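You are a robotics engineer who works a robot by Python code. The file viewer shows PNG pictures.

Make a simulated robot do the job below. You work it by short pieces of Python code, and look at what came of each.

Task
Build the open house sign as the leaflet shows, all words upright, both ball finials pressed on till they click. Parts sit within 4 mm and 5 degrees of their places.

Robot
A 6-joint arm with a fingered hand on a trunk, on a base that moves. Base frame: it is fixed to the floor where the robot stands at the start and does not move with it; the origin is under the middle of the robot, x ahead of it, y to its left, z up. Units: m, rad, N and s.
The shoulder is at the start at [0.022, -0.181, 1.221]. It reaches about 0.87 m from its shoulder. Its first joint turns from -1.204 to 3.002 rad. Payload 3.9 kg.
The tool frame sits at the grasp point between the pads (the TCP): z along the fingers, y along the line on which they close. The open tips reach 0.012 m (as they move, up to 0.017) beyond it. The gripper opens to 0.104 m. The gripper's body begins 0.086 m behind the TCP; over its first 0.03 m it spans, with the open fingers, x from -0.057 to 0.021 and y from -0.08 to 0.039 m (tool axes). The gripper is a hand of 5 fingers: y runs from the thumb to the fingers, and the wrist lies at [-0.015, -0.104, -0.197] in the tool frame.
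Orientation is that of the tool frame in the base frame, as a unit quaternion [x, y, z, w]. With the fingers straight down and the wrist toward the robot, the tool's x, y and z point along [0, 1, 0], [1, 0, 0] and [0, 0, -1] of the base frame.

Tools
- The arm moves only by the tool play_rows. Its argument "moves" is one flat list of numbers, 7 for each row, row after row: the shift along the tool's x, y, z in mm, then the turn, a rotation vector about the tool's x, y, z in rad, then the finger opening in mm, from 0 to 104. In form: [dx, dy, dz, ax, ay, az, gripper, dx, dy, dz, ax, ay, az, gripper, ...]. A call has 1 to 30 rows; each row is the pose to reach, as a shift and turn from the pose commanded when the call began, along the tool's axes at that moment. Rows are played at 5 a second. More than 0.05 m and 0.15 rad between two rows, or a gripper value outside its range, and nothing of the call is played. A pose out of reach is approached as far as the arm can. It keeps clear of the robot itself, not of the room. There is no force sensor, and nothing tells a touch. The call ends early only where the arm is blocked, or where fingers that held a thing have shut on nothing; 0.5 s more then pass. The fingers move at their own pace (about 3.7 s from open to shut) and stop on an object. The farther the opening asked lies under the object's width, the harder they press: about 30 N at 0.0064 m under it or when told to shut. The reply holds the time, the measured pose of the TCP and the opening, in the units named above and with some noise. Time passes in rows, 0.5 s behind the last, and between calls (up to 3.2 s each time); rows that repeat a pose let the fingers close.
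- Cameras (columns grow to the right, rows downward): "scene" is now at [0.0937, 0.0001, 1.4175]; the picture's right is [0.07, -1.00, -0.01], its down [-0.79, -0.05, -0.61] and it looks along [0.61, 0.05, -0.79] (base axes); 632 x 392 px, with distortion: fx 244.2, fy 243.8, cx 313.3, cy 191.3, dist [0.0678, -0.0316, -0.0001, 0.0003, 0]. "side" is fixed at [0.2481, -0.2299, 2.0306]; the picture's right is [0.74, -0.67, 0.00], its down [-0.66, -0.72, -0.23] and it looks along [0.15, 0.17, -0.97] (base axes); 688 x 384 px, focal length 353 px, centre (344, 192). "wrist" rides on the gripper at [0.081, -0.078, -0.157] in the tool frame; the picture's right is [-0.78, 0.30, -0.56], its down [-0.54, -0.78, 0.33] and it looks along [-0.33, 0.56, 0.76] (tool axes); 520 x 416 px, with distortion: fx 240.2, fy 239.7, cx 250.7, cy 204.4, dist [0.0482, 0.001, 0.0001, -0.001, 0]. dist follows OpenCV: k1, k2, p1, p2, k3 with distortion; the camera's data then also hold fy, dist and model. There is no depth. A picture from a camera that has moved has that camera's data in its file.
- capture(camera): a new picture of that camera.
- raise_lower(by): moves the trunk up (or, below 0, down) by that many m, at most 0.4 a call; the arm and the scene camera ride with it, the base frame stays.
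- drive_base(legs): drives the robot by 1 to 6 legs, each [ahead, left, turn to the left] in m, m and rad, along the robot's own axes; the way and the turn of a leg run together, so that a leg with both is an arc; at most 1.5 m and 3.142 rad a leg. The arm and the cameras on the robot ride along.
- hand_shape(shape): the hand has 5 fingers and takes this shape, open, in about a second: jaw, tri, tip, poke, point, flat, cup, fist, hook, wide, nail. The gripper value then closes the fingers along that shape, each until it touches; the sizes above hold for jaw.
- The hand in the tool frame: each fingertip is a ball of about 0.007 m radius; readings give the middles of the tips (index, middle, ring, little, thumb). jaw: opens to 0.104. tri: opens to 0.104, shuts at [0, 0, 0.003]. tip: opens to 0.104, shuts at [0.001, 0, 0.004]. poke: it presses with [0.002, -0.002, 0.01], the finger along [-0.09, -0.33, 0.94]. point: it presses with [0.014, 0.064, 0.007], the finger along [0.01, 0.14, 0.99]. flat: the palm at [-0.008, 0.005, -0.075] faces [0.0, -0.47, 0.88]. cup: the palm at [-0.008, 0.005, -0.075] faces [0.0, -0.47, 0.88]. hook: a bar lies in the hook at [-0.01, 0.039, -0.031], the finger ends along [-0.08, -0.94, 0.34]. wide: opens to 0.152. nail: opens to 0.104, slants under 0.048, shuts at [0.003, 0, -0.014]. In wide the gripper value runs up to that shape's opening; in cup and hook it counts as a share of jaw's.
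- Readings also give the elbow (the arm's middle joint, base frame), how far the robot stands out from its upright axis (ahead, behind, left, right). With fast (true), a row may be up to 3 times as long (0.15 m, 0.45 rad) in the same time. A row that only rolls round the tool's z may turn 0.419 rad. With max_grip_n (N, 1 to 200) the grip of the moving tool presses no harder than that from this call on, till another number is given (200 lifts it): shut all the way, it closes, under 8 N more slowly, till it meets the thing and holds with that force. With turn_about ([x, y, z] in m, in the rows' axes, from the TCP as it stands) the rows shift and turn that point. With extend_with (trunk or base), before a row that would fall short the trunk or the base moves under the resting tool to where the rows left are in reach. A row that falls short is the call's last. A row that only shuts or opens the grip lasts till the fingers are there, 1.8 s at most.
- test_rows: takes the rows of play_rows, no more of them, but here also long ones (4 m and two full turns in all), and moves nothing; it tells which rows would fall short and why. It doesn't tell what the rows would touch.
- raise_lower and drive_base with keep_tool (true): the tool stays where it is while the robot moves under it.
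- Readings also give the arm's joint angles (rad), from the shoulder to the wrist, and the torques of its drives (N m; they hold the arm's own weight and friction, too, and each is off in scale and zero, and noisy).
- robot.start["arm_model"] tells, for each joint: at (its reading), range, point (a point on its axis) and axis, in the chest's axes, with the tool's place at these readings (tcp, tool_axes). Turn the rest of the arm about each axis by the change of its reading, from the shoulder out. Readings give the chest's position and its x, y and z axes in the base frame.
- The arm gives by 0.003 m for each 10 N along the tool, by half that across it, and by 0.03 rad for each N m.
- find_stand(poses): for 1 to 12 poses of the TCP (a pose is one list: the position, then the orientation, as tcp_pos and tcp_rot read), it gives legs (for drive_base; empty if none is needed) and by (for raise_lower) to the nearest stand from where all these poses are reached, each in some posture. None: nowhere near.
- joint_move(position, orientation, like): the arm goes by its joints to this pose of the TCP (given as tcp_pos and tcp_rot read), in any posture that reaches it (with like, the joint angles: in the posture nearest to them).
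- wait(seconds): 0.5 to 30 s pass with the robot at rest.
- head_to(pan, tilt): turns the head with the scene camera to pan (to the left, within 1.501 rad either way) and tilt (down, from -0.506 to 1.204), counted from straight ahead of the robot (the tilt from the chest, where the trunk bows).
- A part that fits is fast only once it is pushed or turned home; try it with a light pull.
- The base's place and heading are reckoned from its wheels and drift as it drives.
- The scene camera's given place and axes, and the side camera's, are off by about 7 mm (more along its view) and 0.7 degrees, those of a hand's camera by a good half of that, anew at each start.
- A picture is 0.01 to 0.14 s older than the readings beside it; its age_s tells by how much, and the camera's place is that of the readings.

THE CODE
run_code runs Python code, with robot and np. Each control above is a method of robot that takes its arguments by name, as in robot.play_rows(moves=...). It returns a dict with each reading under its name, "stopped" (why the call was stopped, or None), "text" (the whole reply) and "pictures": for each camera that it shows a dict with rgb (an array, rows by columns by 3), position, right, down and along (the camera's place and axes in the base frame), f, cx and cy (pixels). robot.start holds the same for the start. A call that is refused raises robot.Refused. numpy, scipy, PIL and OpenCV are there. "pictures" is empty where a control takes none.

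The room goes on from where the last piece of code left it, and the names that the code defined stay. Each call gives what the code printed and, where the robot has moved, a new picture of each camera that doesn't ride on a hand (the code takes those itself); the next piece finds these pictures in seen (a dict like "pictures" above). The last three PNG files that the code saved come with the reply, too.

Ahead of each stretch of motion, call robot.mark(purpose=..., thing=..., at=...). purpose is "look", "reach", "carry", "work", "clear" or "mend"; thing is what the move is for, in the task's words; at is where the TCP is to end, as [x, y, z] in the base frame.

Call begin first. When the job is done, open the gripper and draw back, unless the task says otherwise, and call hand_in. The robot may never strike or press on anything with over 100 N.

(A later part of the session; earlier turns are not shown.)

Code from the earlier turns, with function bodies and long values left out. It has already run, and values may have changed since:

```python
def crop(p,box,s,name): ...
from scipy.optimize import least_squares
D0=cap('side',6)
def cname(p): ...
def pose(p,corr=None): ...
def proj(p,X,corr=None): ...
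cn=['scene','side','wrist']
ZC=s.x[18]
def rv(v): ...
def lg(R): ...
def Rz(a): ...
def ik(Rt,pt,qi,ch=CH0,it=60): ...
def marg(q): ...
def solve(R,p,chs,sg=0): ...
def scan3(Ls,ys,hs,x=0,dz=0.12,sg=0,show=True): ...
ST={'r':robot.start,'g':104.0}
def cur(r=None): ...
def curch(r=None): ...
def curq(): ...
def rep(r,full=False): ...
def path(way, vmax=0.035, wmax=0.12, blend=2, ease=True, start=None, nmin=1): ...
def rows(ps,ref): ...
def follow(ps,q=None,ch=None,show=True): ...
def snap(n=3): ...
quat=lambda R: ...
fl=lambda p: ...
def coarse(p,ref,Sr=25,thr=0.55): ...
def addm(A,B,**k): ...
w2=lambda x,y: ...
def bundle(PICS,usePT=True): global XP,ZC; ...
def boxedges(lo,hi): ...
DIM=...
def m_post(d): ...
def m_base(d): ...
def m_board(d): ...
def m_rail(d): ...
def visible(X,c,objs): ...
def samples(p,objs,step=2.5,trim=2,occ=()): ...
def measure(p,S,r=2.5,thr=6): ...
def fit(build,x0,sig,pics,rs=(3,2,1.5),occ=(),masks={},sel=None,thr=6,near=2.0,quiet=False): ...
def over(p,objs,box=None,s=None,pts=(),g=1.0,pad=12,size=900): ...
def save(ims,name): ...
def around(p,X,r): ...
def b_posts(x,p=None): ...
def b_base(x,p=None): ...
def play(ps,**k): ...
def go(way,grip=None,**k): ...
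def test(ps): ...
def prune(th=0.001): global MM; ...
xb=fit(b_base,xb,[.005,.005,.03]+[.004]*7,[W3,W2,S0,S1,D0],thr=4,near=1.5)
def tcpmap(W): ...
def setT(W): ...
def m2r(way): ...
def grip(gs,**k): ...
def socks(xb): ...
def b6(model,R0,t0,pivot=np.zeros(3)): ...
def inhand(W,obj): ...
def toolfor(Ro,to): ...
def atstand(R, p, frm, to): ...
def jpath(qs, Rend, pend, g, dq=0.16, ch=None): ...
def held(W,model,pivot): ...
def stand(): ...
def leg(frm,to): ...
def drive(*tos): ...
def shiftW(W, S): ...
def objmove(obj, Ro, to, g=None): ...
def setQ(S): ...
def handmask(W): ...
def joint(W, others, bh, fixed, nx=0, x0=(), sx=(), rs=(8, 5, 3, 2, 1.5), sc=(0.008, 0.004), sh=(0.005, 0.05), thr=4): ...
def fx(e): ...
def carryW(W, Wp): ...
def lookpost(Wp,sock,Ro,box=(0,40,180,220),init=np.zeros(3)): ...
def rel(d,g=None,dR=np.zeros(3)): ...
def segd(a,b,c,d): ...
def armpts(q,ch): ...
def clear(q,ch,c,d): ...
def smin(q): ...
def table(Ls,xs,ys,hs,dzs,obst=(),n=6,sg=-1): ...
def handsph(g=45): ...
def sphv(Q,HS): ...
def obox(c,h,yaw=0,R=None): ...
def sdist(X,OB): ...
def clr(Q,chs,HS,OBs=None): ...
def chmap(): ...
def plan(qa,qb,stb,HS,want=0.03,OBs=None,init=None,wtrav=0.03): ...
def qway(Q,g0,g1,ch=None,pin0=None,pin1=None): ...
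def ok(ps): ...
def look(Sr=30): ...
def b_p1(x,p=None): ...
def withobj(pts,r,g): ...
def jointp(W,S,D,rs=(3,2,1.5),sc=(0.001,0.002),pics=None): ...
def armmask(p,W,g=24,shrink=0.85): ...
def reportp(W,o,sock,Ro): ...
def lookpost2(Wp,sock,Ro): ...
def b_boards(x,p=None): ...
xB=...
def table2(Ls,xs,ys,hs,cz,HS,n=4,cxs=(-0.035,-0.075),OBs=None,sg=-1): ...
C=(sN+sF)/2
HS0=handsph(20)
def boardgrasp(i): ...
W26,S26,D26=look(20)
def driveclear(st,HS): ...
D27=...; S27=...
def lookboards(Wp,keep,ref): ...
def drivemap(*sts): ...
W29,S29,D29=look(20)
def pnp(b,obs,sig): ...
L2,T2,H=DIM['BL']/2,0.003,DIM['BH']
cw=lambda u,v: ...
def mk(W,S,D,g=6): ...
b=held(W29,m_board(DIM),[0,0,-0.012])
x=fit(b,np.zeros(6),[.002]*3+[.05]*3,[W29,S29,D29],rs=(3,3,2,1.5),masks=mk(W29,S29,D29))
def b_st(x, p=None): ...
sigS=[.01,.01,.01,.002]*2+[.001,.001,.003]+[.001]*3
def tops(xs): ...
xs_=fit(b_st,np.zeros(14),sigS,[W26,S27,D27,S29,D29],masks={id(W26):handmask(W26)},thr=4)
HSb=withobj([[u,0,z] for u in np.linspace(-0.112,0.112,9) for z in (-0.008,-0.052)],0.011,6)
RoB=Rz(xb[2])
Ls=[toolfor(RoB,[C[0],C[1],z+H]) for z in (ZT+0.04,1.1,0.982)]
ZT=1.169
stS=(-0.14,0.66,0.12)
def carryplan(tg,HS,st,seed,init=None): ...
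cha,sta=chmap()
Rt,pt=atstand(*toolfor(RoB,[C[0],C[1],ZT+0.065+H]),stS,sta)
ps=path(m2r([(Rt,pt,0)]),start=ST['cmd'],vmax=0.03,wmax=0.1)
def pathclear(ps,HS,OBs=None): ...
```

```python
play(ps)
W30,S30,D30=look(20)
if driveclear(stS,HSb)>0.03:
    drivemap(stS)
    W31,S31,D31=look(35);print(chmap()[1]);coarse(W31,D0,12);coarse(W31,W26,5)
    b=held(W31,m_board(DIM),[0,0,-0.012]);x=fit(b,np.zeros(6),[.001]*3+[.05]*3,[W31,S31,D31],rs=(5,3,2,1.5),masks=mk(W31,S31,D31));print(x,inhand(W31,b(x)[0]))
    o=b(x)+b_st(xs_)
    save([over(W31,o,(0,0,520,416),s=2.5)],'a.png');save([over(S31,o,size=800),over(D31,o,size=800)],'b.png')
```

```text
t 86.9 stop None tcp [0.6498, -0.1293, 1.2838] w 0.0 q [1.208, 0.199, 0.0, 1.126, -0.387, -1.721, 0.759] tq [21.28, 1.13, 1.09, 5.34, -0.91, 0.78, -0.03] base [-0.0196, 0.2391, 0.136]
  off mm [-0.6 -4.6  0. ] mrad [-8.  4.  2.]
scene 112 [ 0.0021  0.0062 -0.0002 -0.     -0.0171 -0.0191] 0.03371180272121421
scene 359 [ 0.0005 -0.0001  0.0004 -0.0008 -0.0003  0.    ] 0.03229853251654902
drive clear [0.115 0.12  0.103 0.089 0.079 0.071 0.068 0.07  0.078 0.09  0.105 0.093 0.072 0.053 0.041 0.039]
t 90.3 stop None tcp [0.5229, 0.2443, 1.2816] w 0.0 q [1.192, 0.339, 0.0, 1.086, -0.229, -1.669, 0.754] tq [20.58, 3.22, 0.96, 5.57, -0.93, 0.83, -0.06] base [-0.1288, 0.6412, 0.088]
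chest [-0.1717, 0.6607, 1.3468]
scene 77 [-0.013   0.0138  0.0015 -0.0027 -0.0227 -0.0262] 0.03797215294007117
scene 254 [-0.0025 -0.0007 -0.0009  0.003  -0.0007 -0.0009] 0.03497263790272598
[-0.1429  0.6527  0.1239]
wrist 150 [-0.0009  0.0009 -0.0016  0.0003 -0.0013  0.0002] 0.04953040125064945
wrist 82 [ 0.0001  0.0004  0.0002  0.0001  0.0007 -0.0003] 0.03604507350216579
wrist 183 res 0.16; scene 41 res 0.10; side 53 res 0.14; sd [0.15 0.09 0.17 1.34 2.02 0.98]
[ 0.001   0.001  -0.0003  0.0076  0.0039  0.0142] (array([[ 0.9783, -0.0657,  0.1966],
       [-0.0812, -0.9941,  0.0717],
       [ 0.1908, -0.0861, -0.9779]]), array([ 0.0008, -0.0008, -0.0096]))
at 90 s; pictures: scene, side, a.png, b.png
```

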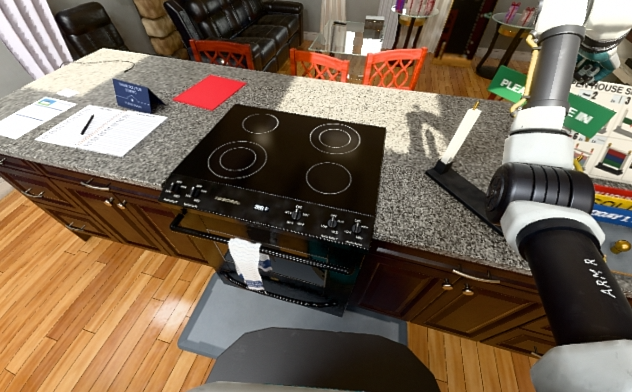

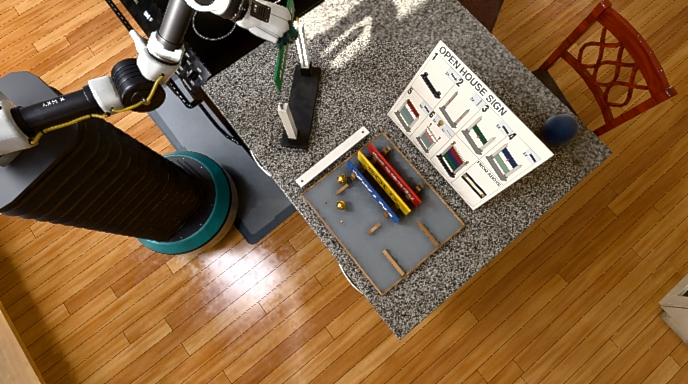

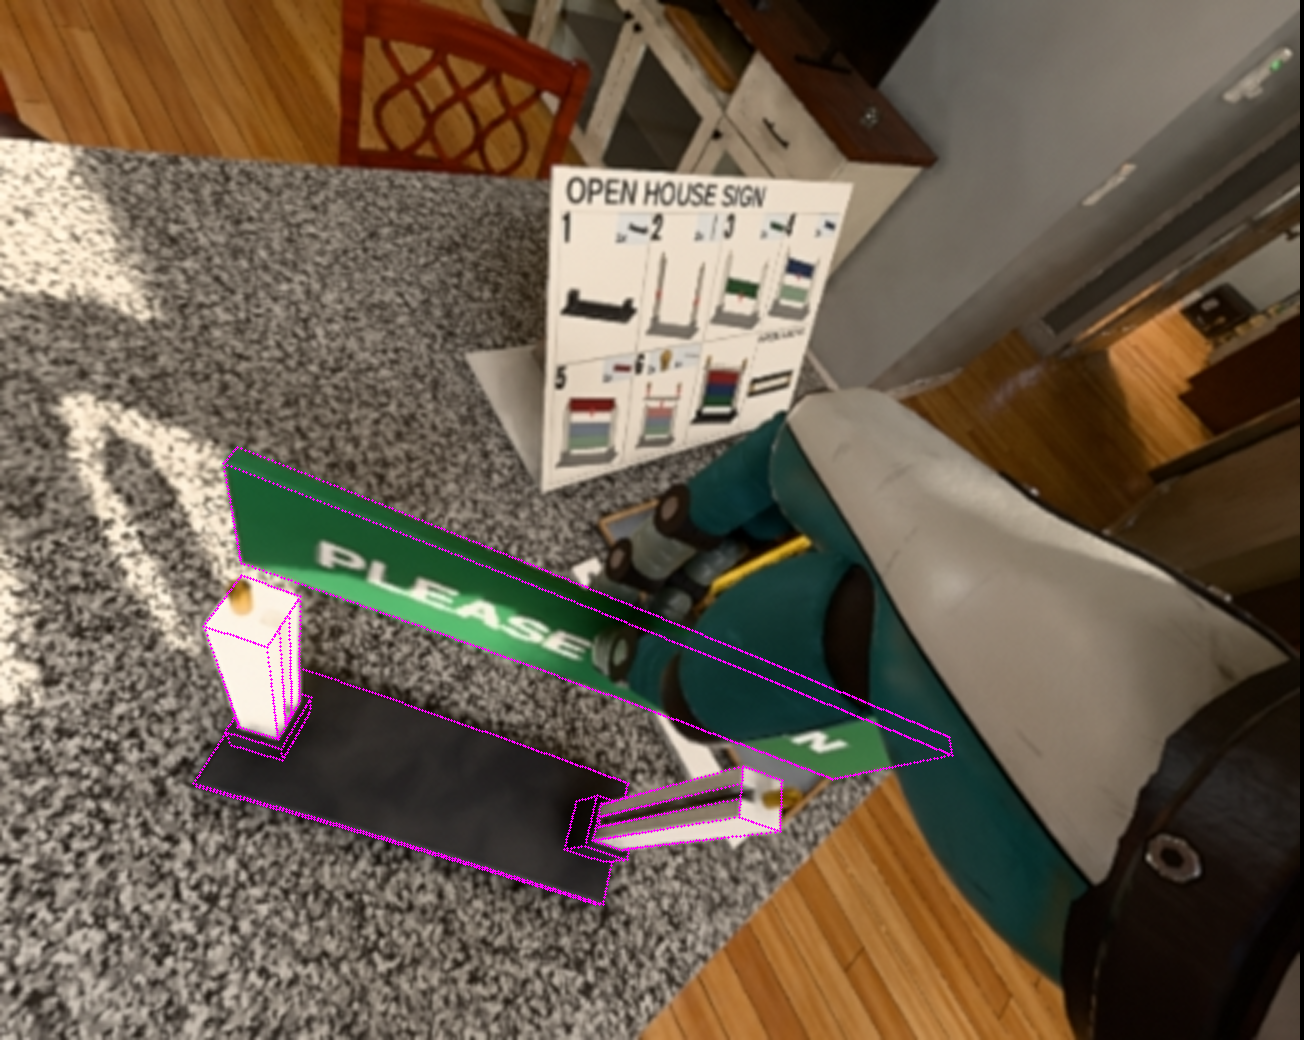

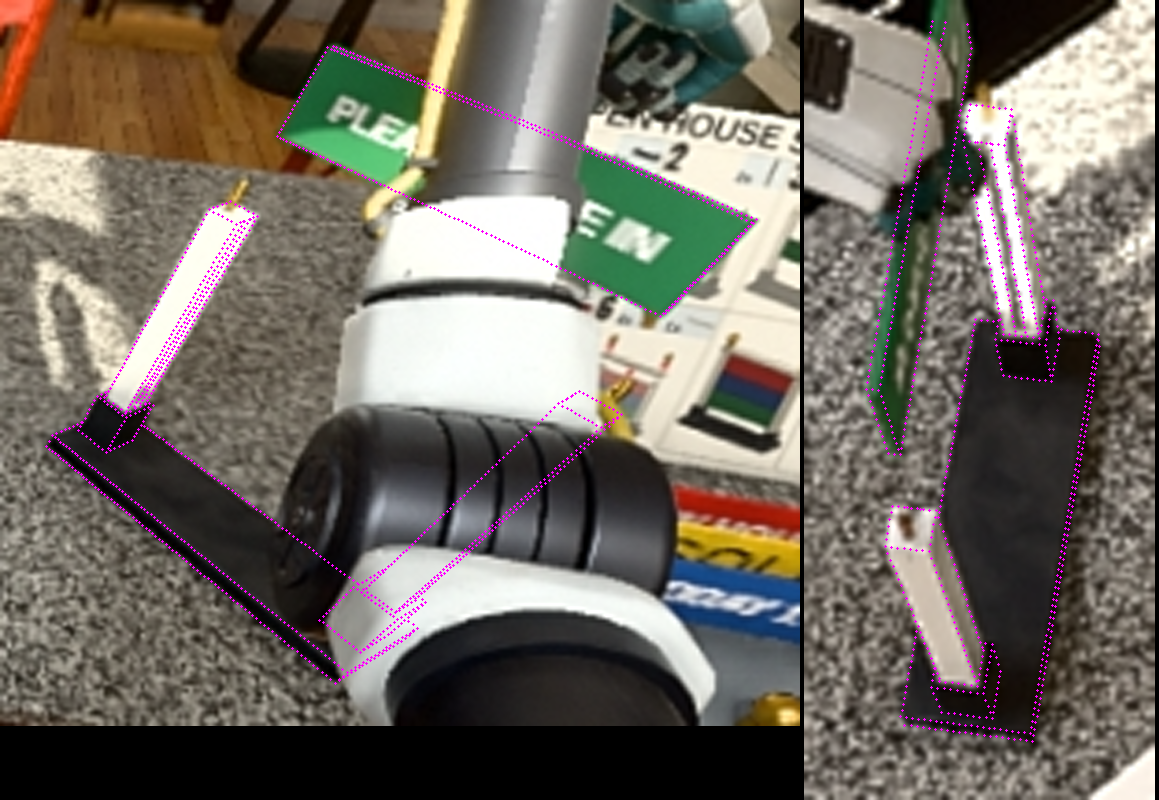

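```python
def jointb(W,S,D,model,pivot,rs=(3,2,1.5),sc=(0.0007,0.001),extra=(),useS=True):
    global xs_
    Rw,tw=pose(W);piv=tw.copy();bh=held(W,model,pivot)
    def b(x,p):
        o=bh(x[:6]);Q=rv(x[9:12]);y=xs_.copy();y[[0,1,4,5]]+=x[12:16];fx=b_st(y,p)+list(extra)
        if p is W: return o+[(m,Q.T@R,Q.T@(t-piv-x[6:9])+piv) for m,R,t in fx]
        e=x[16:19] if p is S else (x[19:22] if p is D else 0)
        return [(m,Q@R,Q@(t-piv)+piv+x[6:9]+e) for m,R,t in o]+[(m,R,t+e) for m,R,t in fx]
    x=fit(b,np.zeros(22),[.002]*3+[.03]*3+[sc[0]]*3+[sc[1]]*3+[.002]*4+[.001]*3+[.0003]*3,[W,S,D] if useS else [W,D],rs=rs,masks=mk(W,S,D),thr=4,quiet=True)
    Q=rv(x[9:12]);W['fit']=(Q@Rw,tw+x[6:9]);print((x*1000).round(1));o=b(x,None);W['lean']=x[12:16];inhand(W,o[0]);return o
def reportb(o):
    Rb=Rz(xb[2]);_,R,t=o[0];tp=[q[2]+q[1][:,2]*DIM['pl'] for q in o[1:3]];mid=(tp[0]+tp[1])/2
    for k,s in enumerate((-1,1)):
        c=t+R@[s*L2,0,-H];print('near' if k==0 else 'far ',(Rb.T@(c-(tp[k]-s*(0.125-L2)*Rb[:,0]))*1000).round(2),end='  ')
    print('tilt mrad',(lg(Rb.T@R)*1000).round(1))
    d=tp[1]-tp[0];return Rz(np.arctan2(d[1],d[0])),mid
def lookboard(Wp,extra=()):
    W,S,D=look(35);carryW(W,Wp);coarse(W,W31,8)
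    b=held(W,m_board(DIM),[0,0,-0.012]);x=fit(b,np.zeros(6),[.0005]*3+[.03]*3,[W],rs=(6,4,3),masks={id(W):handmask(W)},occ=b_st(xs_),quiet=True);inhand(W,b(x)[0])
    o=jointb(W,S,D,m_board(DIM),[0,0,-0.012],extra=extra);Rg_,mid=reportb(o);tp=tops(xs_)
    save([over(W,o,around(W,tp[1],32),size=600),over(W,o,around(W,tp[0],32),size=600),over(D,o,around(D,mid,50),size=600)],'a.png')
    save([over(W,[],around(W,tp[1],32),size=600),over(W,[],around(W,tp[0],32),size=600),over(D,[],around(D,mid,50),size=600)],'b.png')
    return W,S,D,o[0],Rg_,mid
o=jointb(W31,S31,D31,m_board(DIM),[0,0,-0.012]);Rs_,mid=reportb(o)
go([objmove(o[0],Rs_,mid+[0,0,H+0.034]),objmove(o[0],Rs_,mid+[0,0,H+0.006])],vmax=0.012)
W32,S32,D32,ob,Rs_,mid=lookboard(W31)
```

```text
[-0.4  0.   0.6 -0.8 -2.2  0.7  0.1 -0.3 -0.3  0.9  1.1 -0.  -0.8  0.6 -1.   1.2 -0.7  0.3  0.   0.2 -0.1 -0. ]
near [ 2.59 -1.53 63.75]  far  [ 2.46  3.02 62.52]  tilt mrad [ 9.8  2.5 19. ]
t 92.8 stop None tcp [0.5193, 0.2413, 1.2261] w 0.0 q [1.04, 0.354, 0.0, 1.171, -0.204, -1.618, 0.82] tq [19.37, 4.4, 0.98, 6.25, -1.03, 0.74, -0.1] base [-0.1287, 0.6411, 0.088]
  off mm [-1.6 -1.1  1.6] mrad [-3. -3. -3.]
scene 70 [-0.0126  0.014   0.0023 -0.0036 -0.0226 -0.0259] 0.0407276183462244
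scene 248 [-0.0029 -0.001  -0.0012  0.0036 -0.001  -0.001 ] 0.0379974295890122
wrist 124 [-0.     -0.0021  0.001  -0.0006  0.0003 -0.0005] 0.02507782274362569
[ -1.4  -0.3   2.7   0.6 -11.    8.6  -0.1  -0.3  -0.5   0.3  -0.7   0.2   0.6   1.1   1.6   0.7  -0.6   0.2   0.2   0.1   0.1   0.1]
near [-2.93 -0.28  9.74]  far  [-2.95 -3.57  2.08]  tilt mrad [ 16.7  29.3 -15.1]
at 93 s; pictures: scene, side, a.png, b.png
```

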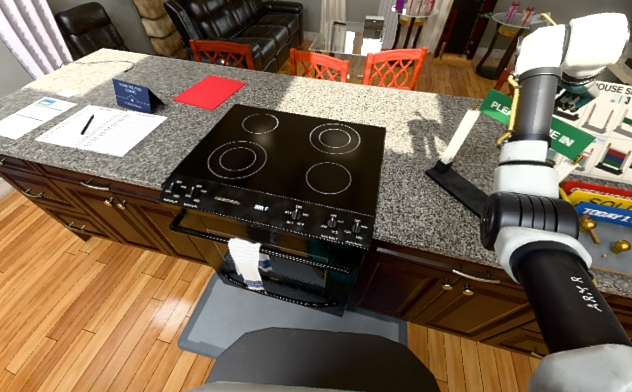

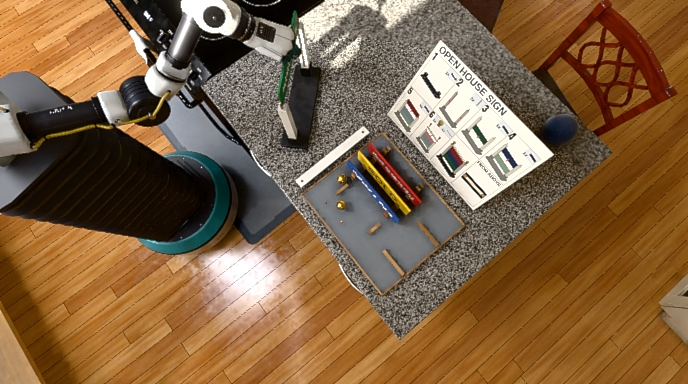

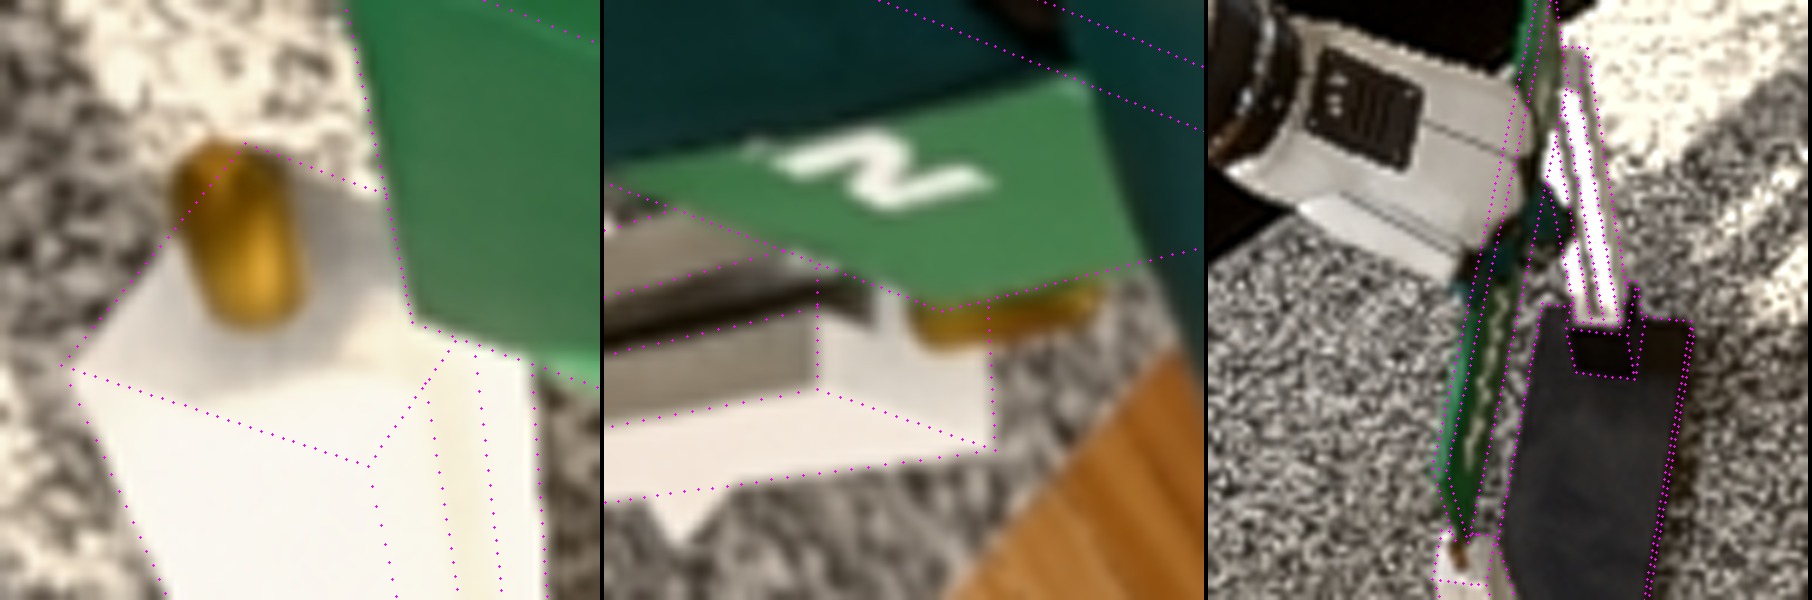

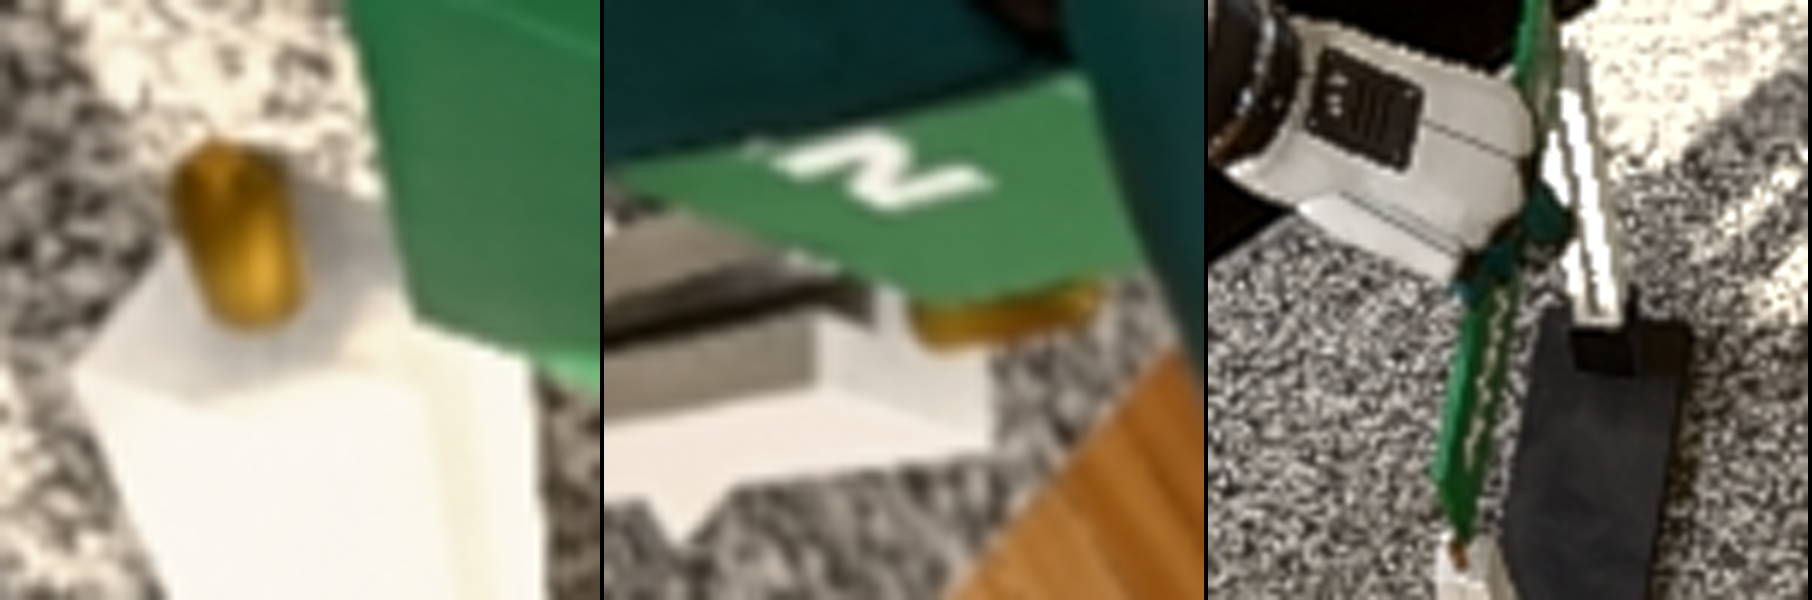

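```python
print(ST['in'],ST['r']['fingertips'])
go([objmove(ob,Rs_,mid+[0,0,H+0.0035])],nmin=3)
W33,S33,D33,ob,Rs_,mid=lookboard(W32);print(ST['in'],ST['r']['fingertips'])
```

```text
(array([[ 0.9725, -0.0507,  0.2274],
       [-0.0714, -0.9939,  0.0837],
       [ 0.2218, -0.0976, -0.9702]]), array([ 0.0027,  0.0003, -0.0086])) [[0.0092, 0.0044, 0.004], [-0.0091, 0.0062, 0.0038], [-0.0253, -0.0056, -0.0657], [-0.0369, -0.0052, -0.0704], [0.0, -0.0101, 0.0026]]
t 93.7 stop None tcp [0.5179, 0.2441, 1.2242] w 0.0 q [1.002, 0.363, 0.0, 1.229, -0.176, -1.607, 0.834] tq [19.43, 4.77, 1.05, 6.15, -1.02, 0.86, -0.02] base [-0.1287, 0.6411, 0.088]
  off mm [-2.5 -1.4  2.1] mrad [ 1. -1. -5.]
scene 68 [-0.0125  0.014   0.0025 -0.0039 -0.0226 -0.026 ] 0.03904205766184532
scene 251 [-0.003  -0.0012 -0.0017  0.0042 -0.001  -0.0009] 0.03916770044604334
wrist 130 [ 0.0009  0.0013  0.0016  0.0004  0.0027 -0.0021] 0.027715580663894457
[ -1.6  -0.6   1.9   0.6 -18.5  10.5  -0.1  -0.4  -0.5   0.3  -0.6  -0.    0.4   0.9   2.5   1.8  -0.8   0.2   0.    0.1   0.    0. ]
near [-0.45 -3.29  2.38]  far  [-0.74  3.53  7.01]  tilt mrad [-14.9 -22.3  26.5]
(array([[ 0.9756, -0.0807,  0.204 ],
       [-0.0967, -0.9929,  0.0696],
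       [ 0.197 , -0.0876, -0.9765]]), array([ 0.0016, -0.0005, -0.0107])) [[0.0092, 0.0044, 0.004], [-0.0087, 0.0057, 0.0035], [-0.0253, -0.0056, -0.0657], [-0.0369, -0.0052, -0.0704], [0.0, -0.0101, 0.0026]]
at 94 s; pictures: scene, side, a.png, b.png
```

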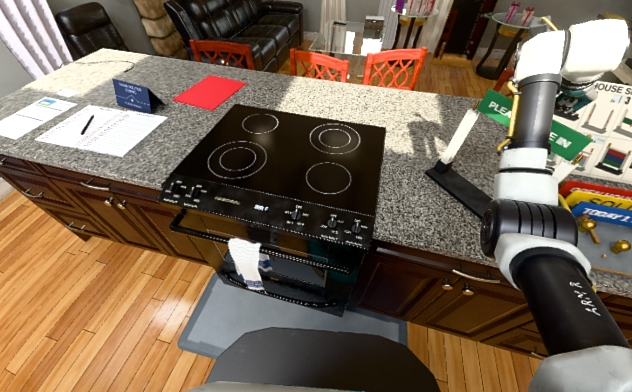

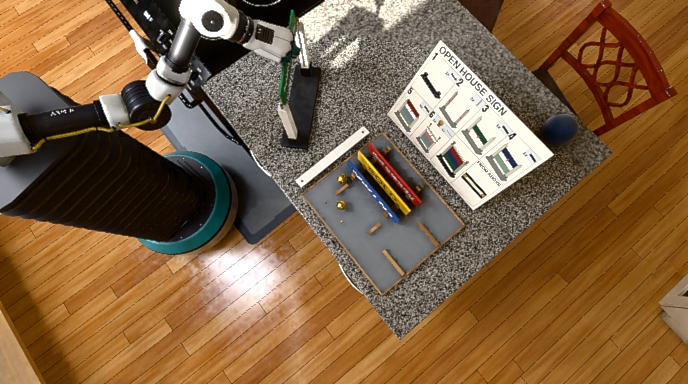

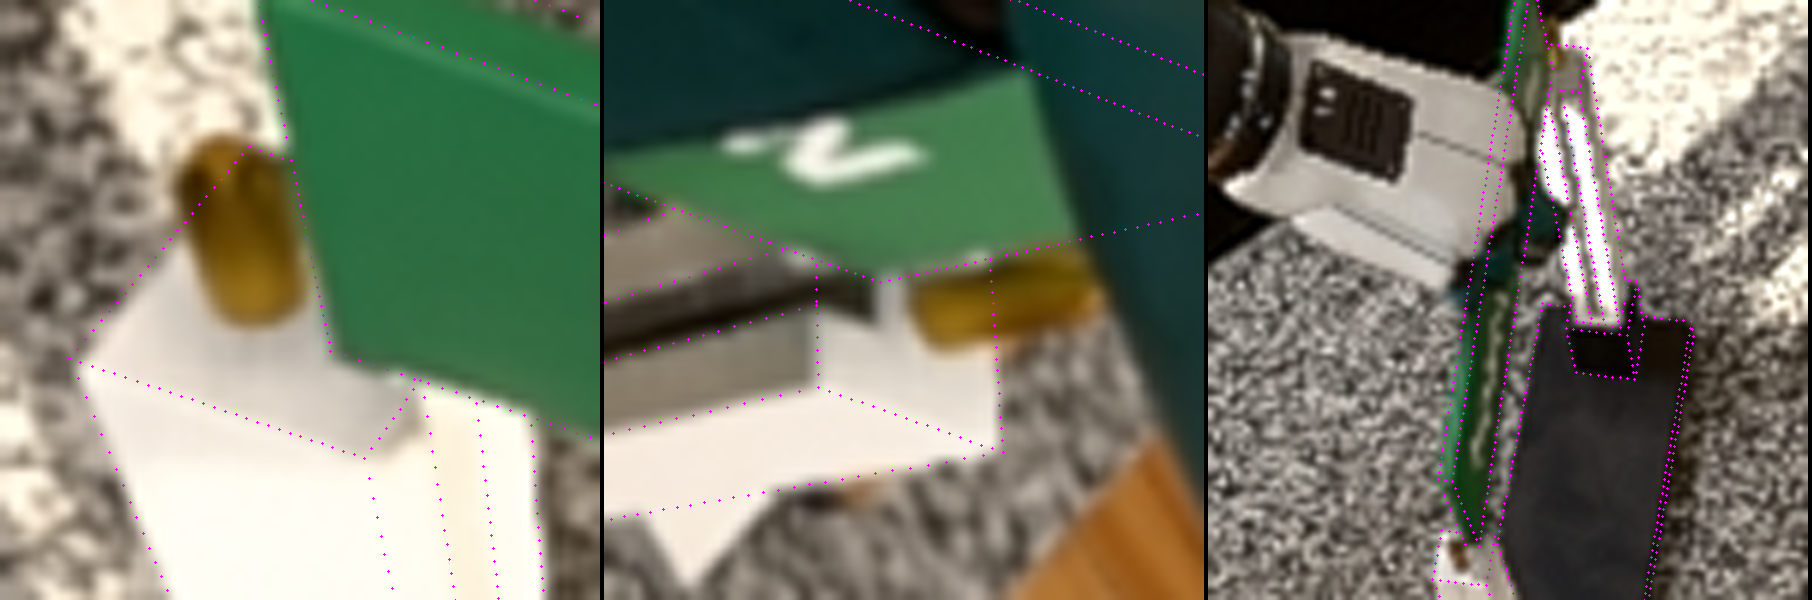

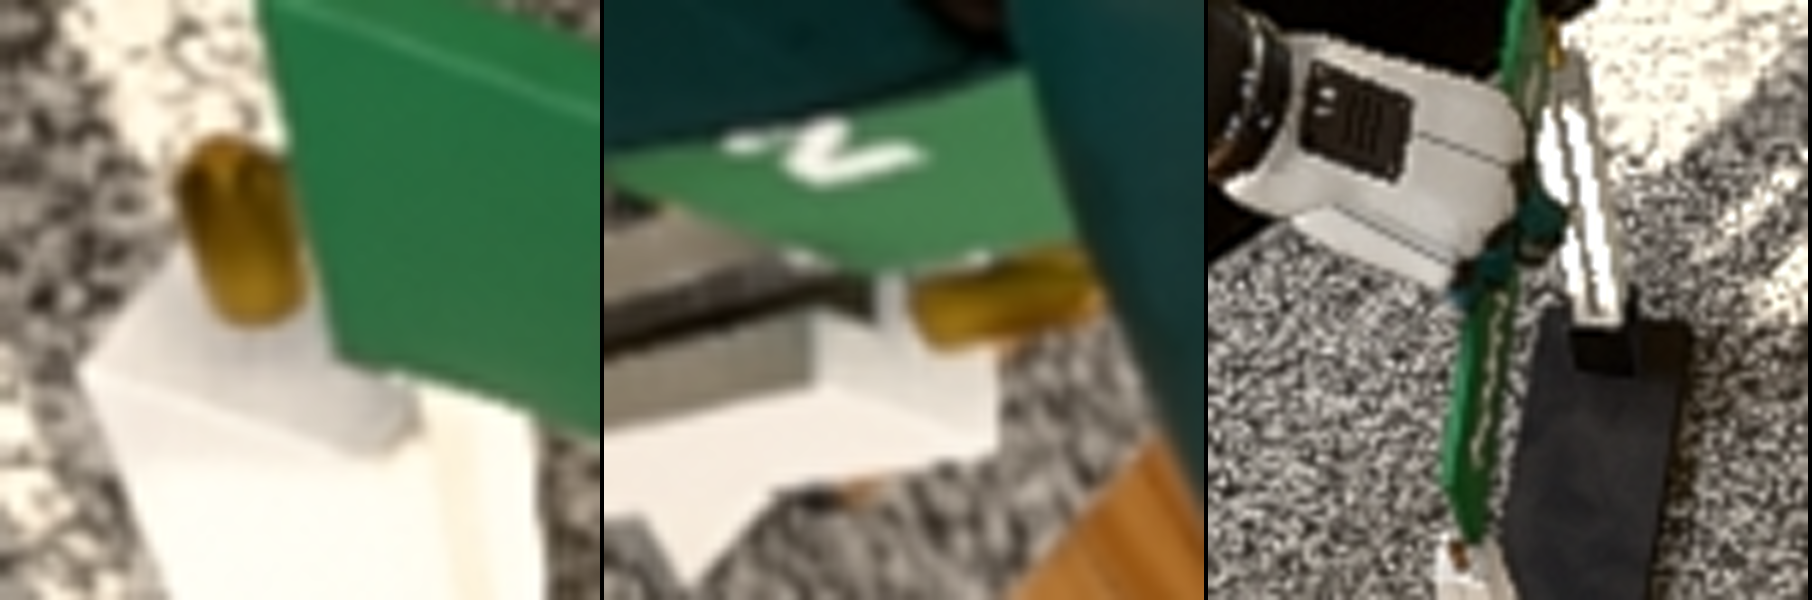

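```python
go([objmove(ob,Rs_,mid+[0,0,H+0.002])],nmin=3)
W34,S34,D34,ob,Rs_,mid=lookboard(W33);print(ST['in'],ST['r']['fingertips'])
```

```text
t 94.6 stop None tcp [0.5212, 0.2443, 1.2213] w 0.0 q [1.025, 0.347, 0.0, 1.182, -0.213, -1.613, 0.846] tq [20.17, 3.6, 0.97, 5.71, -1.22, 0.63, -0.08] base [-0.1287, 0.6411, 0.088]
  off mm [-1.1 -1.6  1.9] mrad [ 1. -5. -2.]
scene 66 [-0.0127  0.0137  0.002  -0.0035 -0.0228 -0.0262] 0.03653226599644199
scene 242 [-0.0028 -0.0009 -0.0011  0.0036 -0.0009 -0.0006] 0.03935511096248945
wrist 126 [ 0.0004  0.0015 -0.0004 -0.0025 -0.0022  0.0024] 0.02867446414163055
[-0.5 -0.   1.1 -2.4 -4.6  2.6 -0.  -0.3 -0.2  0.5 -0.4  0.1  0.7  0.9  2.4  2.1 -0.9  0.1  0.4  0.1  0.   0. ]
near [1.02 0.68 2.36]  far  [ 0.78 -1.14 -0.57]  tilt mrad [ 6.6  9.6 -9.4]
(array([[ 0.9734, -0.0717,  0.2177],
       [-0.0904, -0.9929,  0.077 ],
       [ 0.2106, -0.0947, -0.973 ]]), array([ 0.0029,  0.0002, -0.0083])) [[0.0092, 0.0044, 0.004], [-0.0087, 0.0057, 0.0035], [-0.0253, -0.0056, -0.0657], [-0.0369, -0.0052, -0.0704], [0.0, -0.0101, 0.0026]]
at 95 s; pictures: scene, side, a.png, b.png
```

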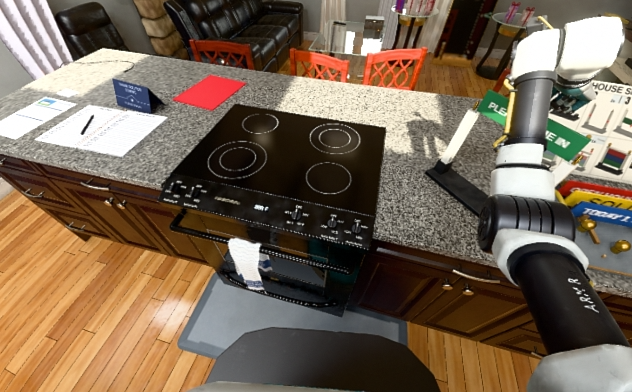

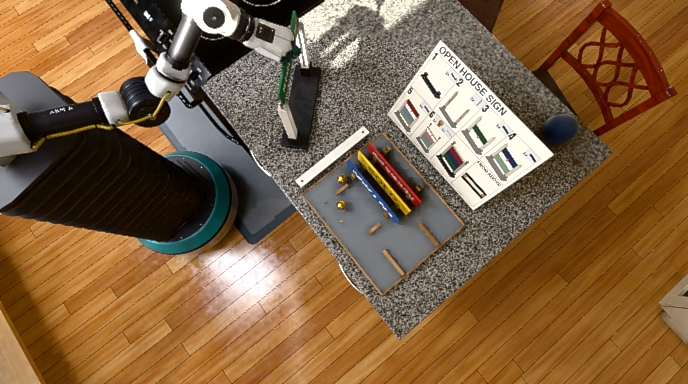

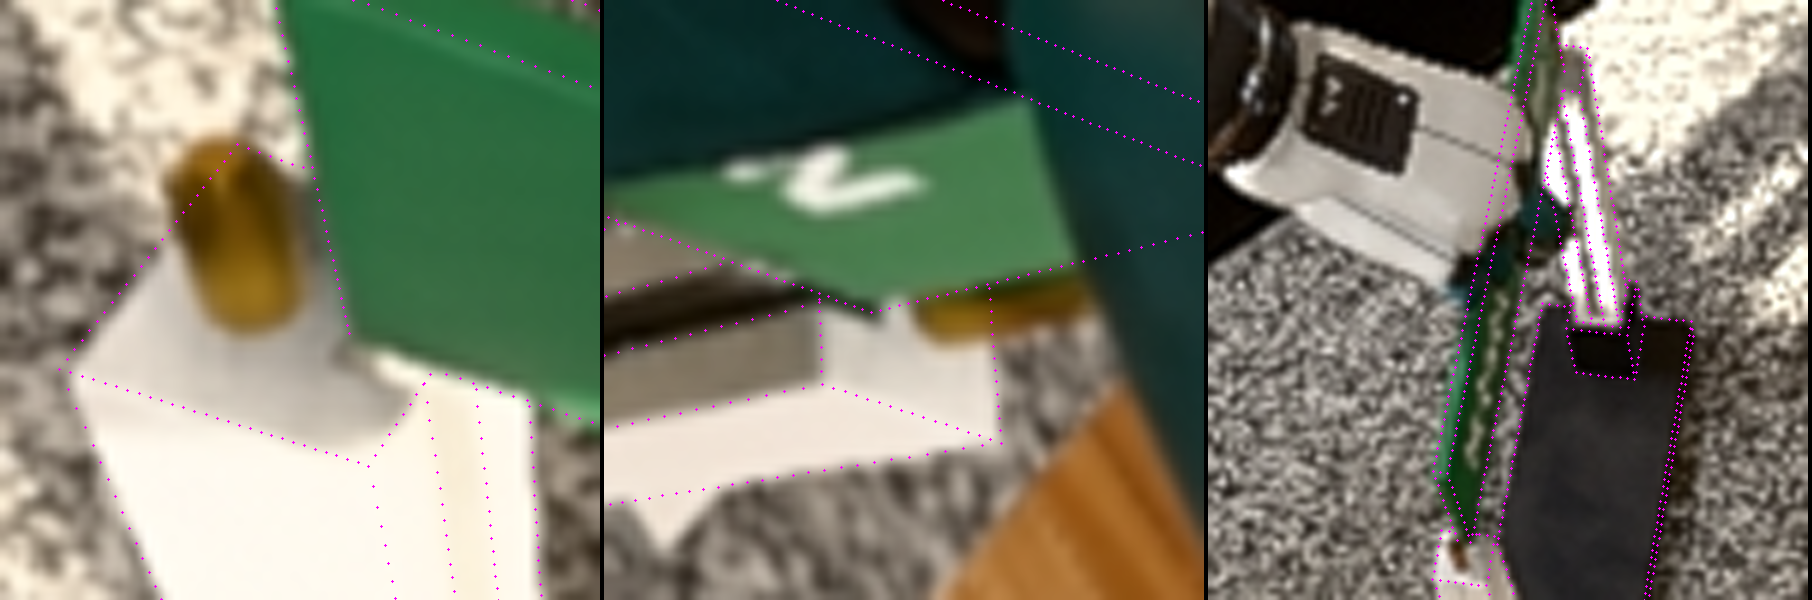

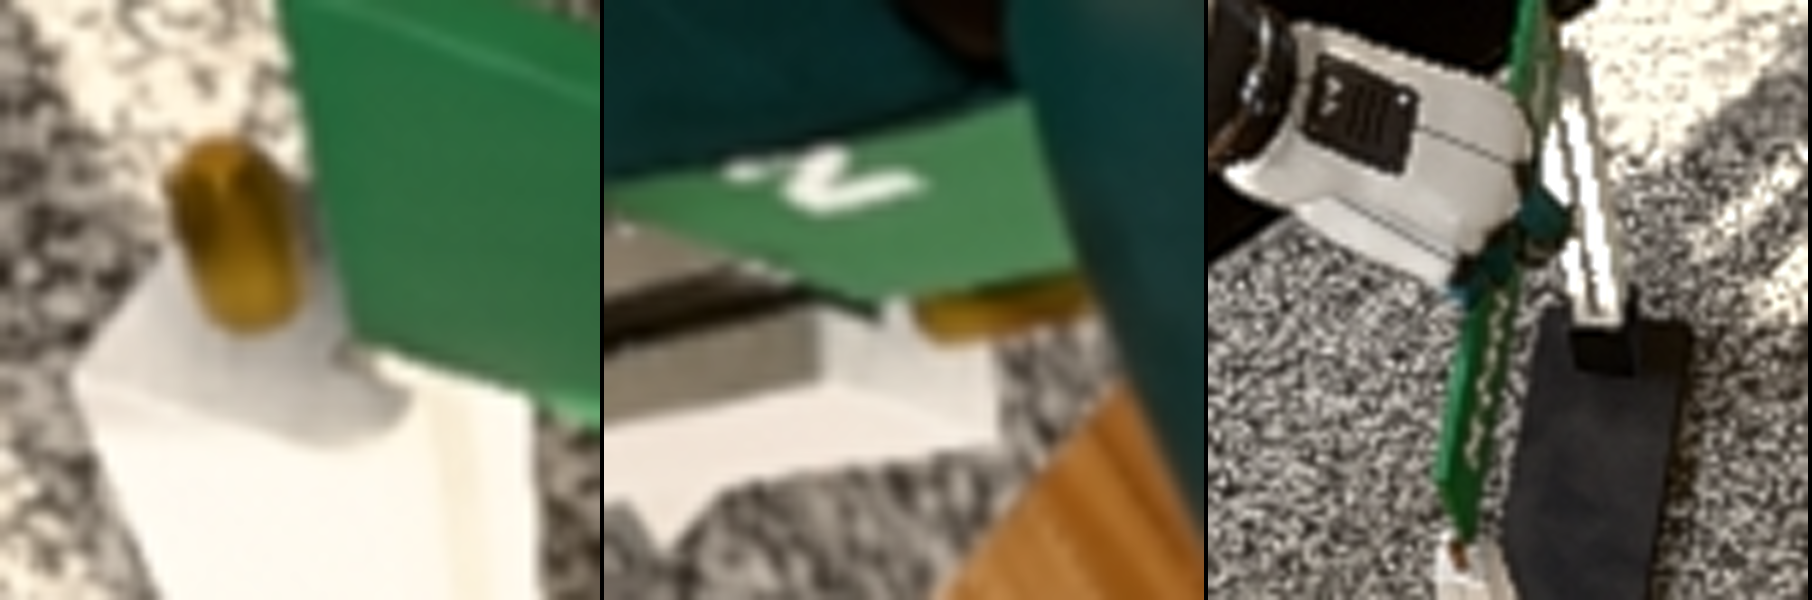

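```python
o=[ob]+b_st(xs_)
df=np.abs(W34['rgb'].astype(int)-W33['rgb']).astype(np.uint8)
crop(df,(60,150,380,350),3,'c.png')
save([over(W34,o,(60,160,370,340),s=5)],'a.png');save([over(S34,o,(455,75,605,195),s=7),over(D34,o,(265,0,325,125),s=7)],'b.png')
```

```text
at 95 s; pictures: c.png, a.png, b.png
```

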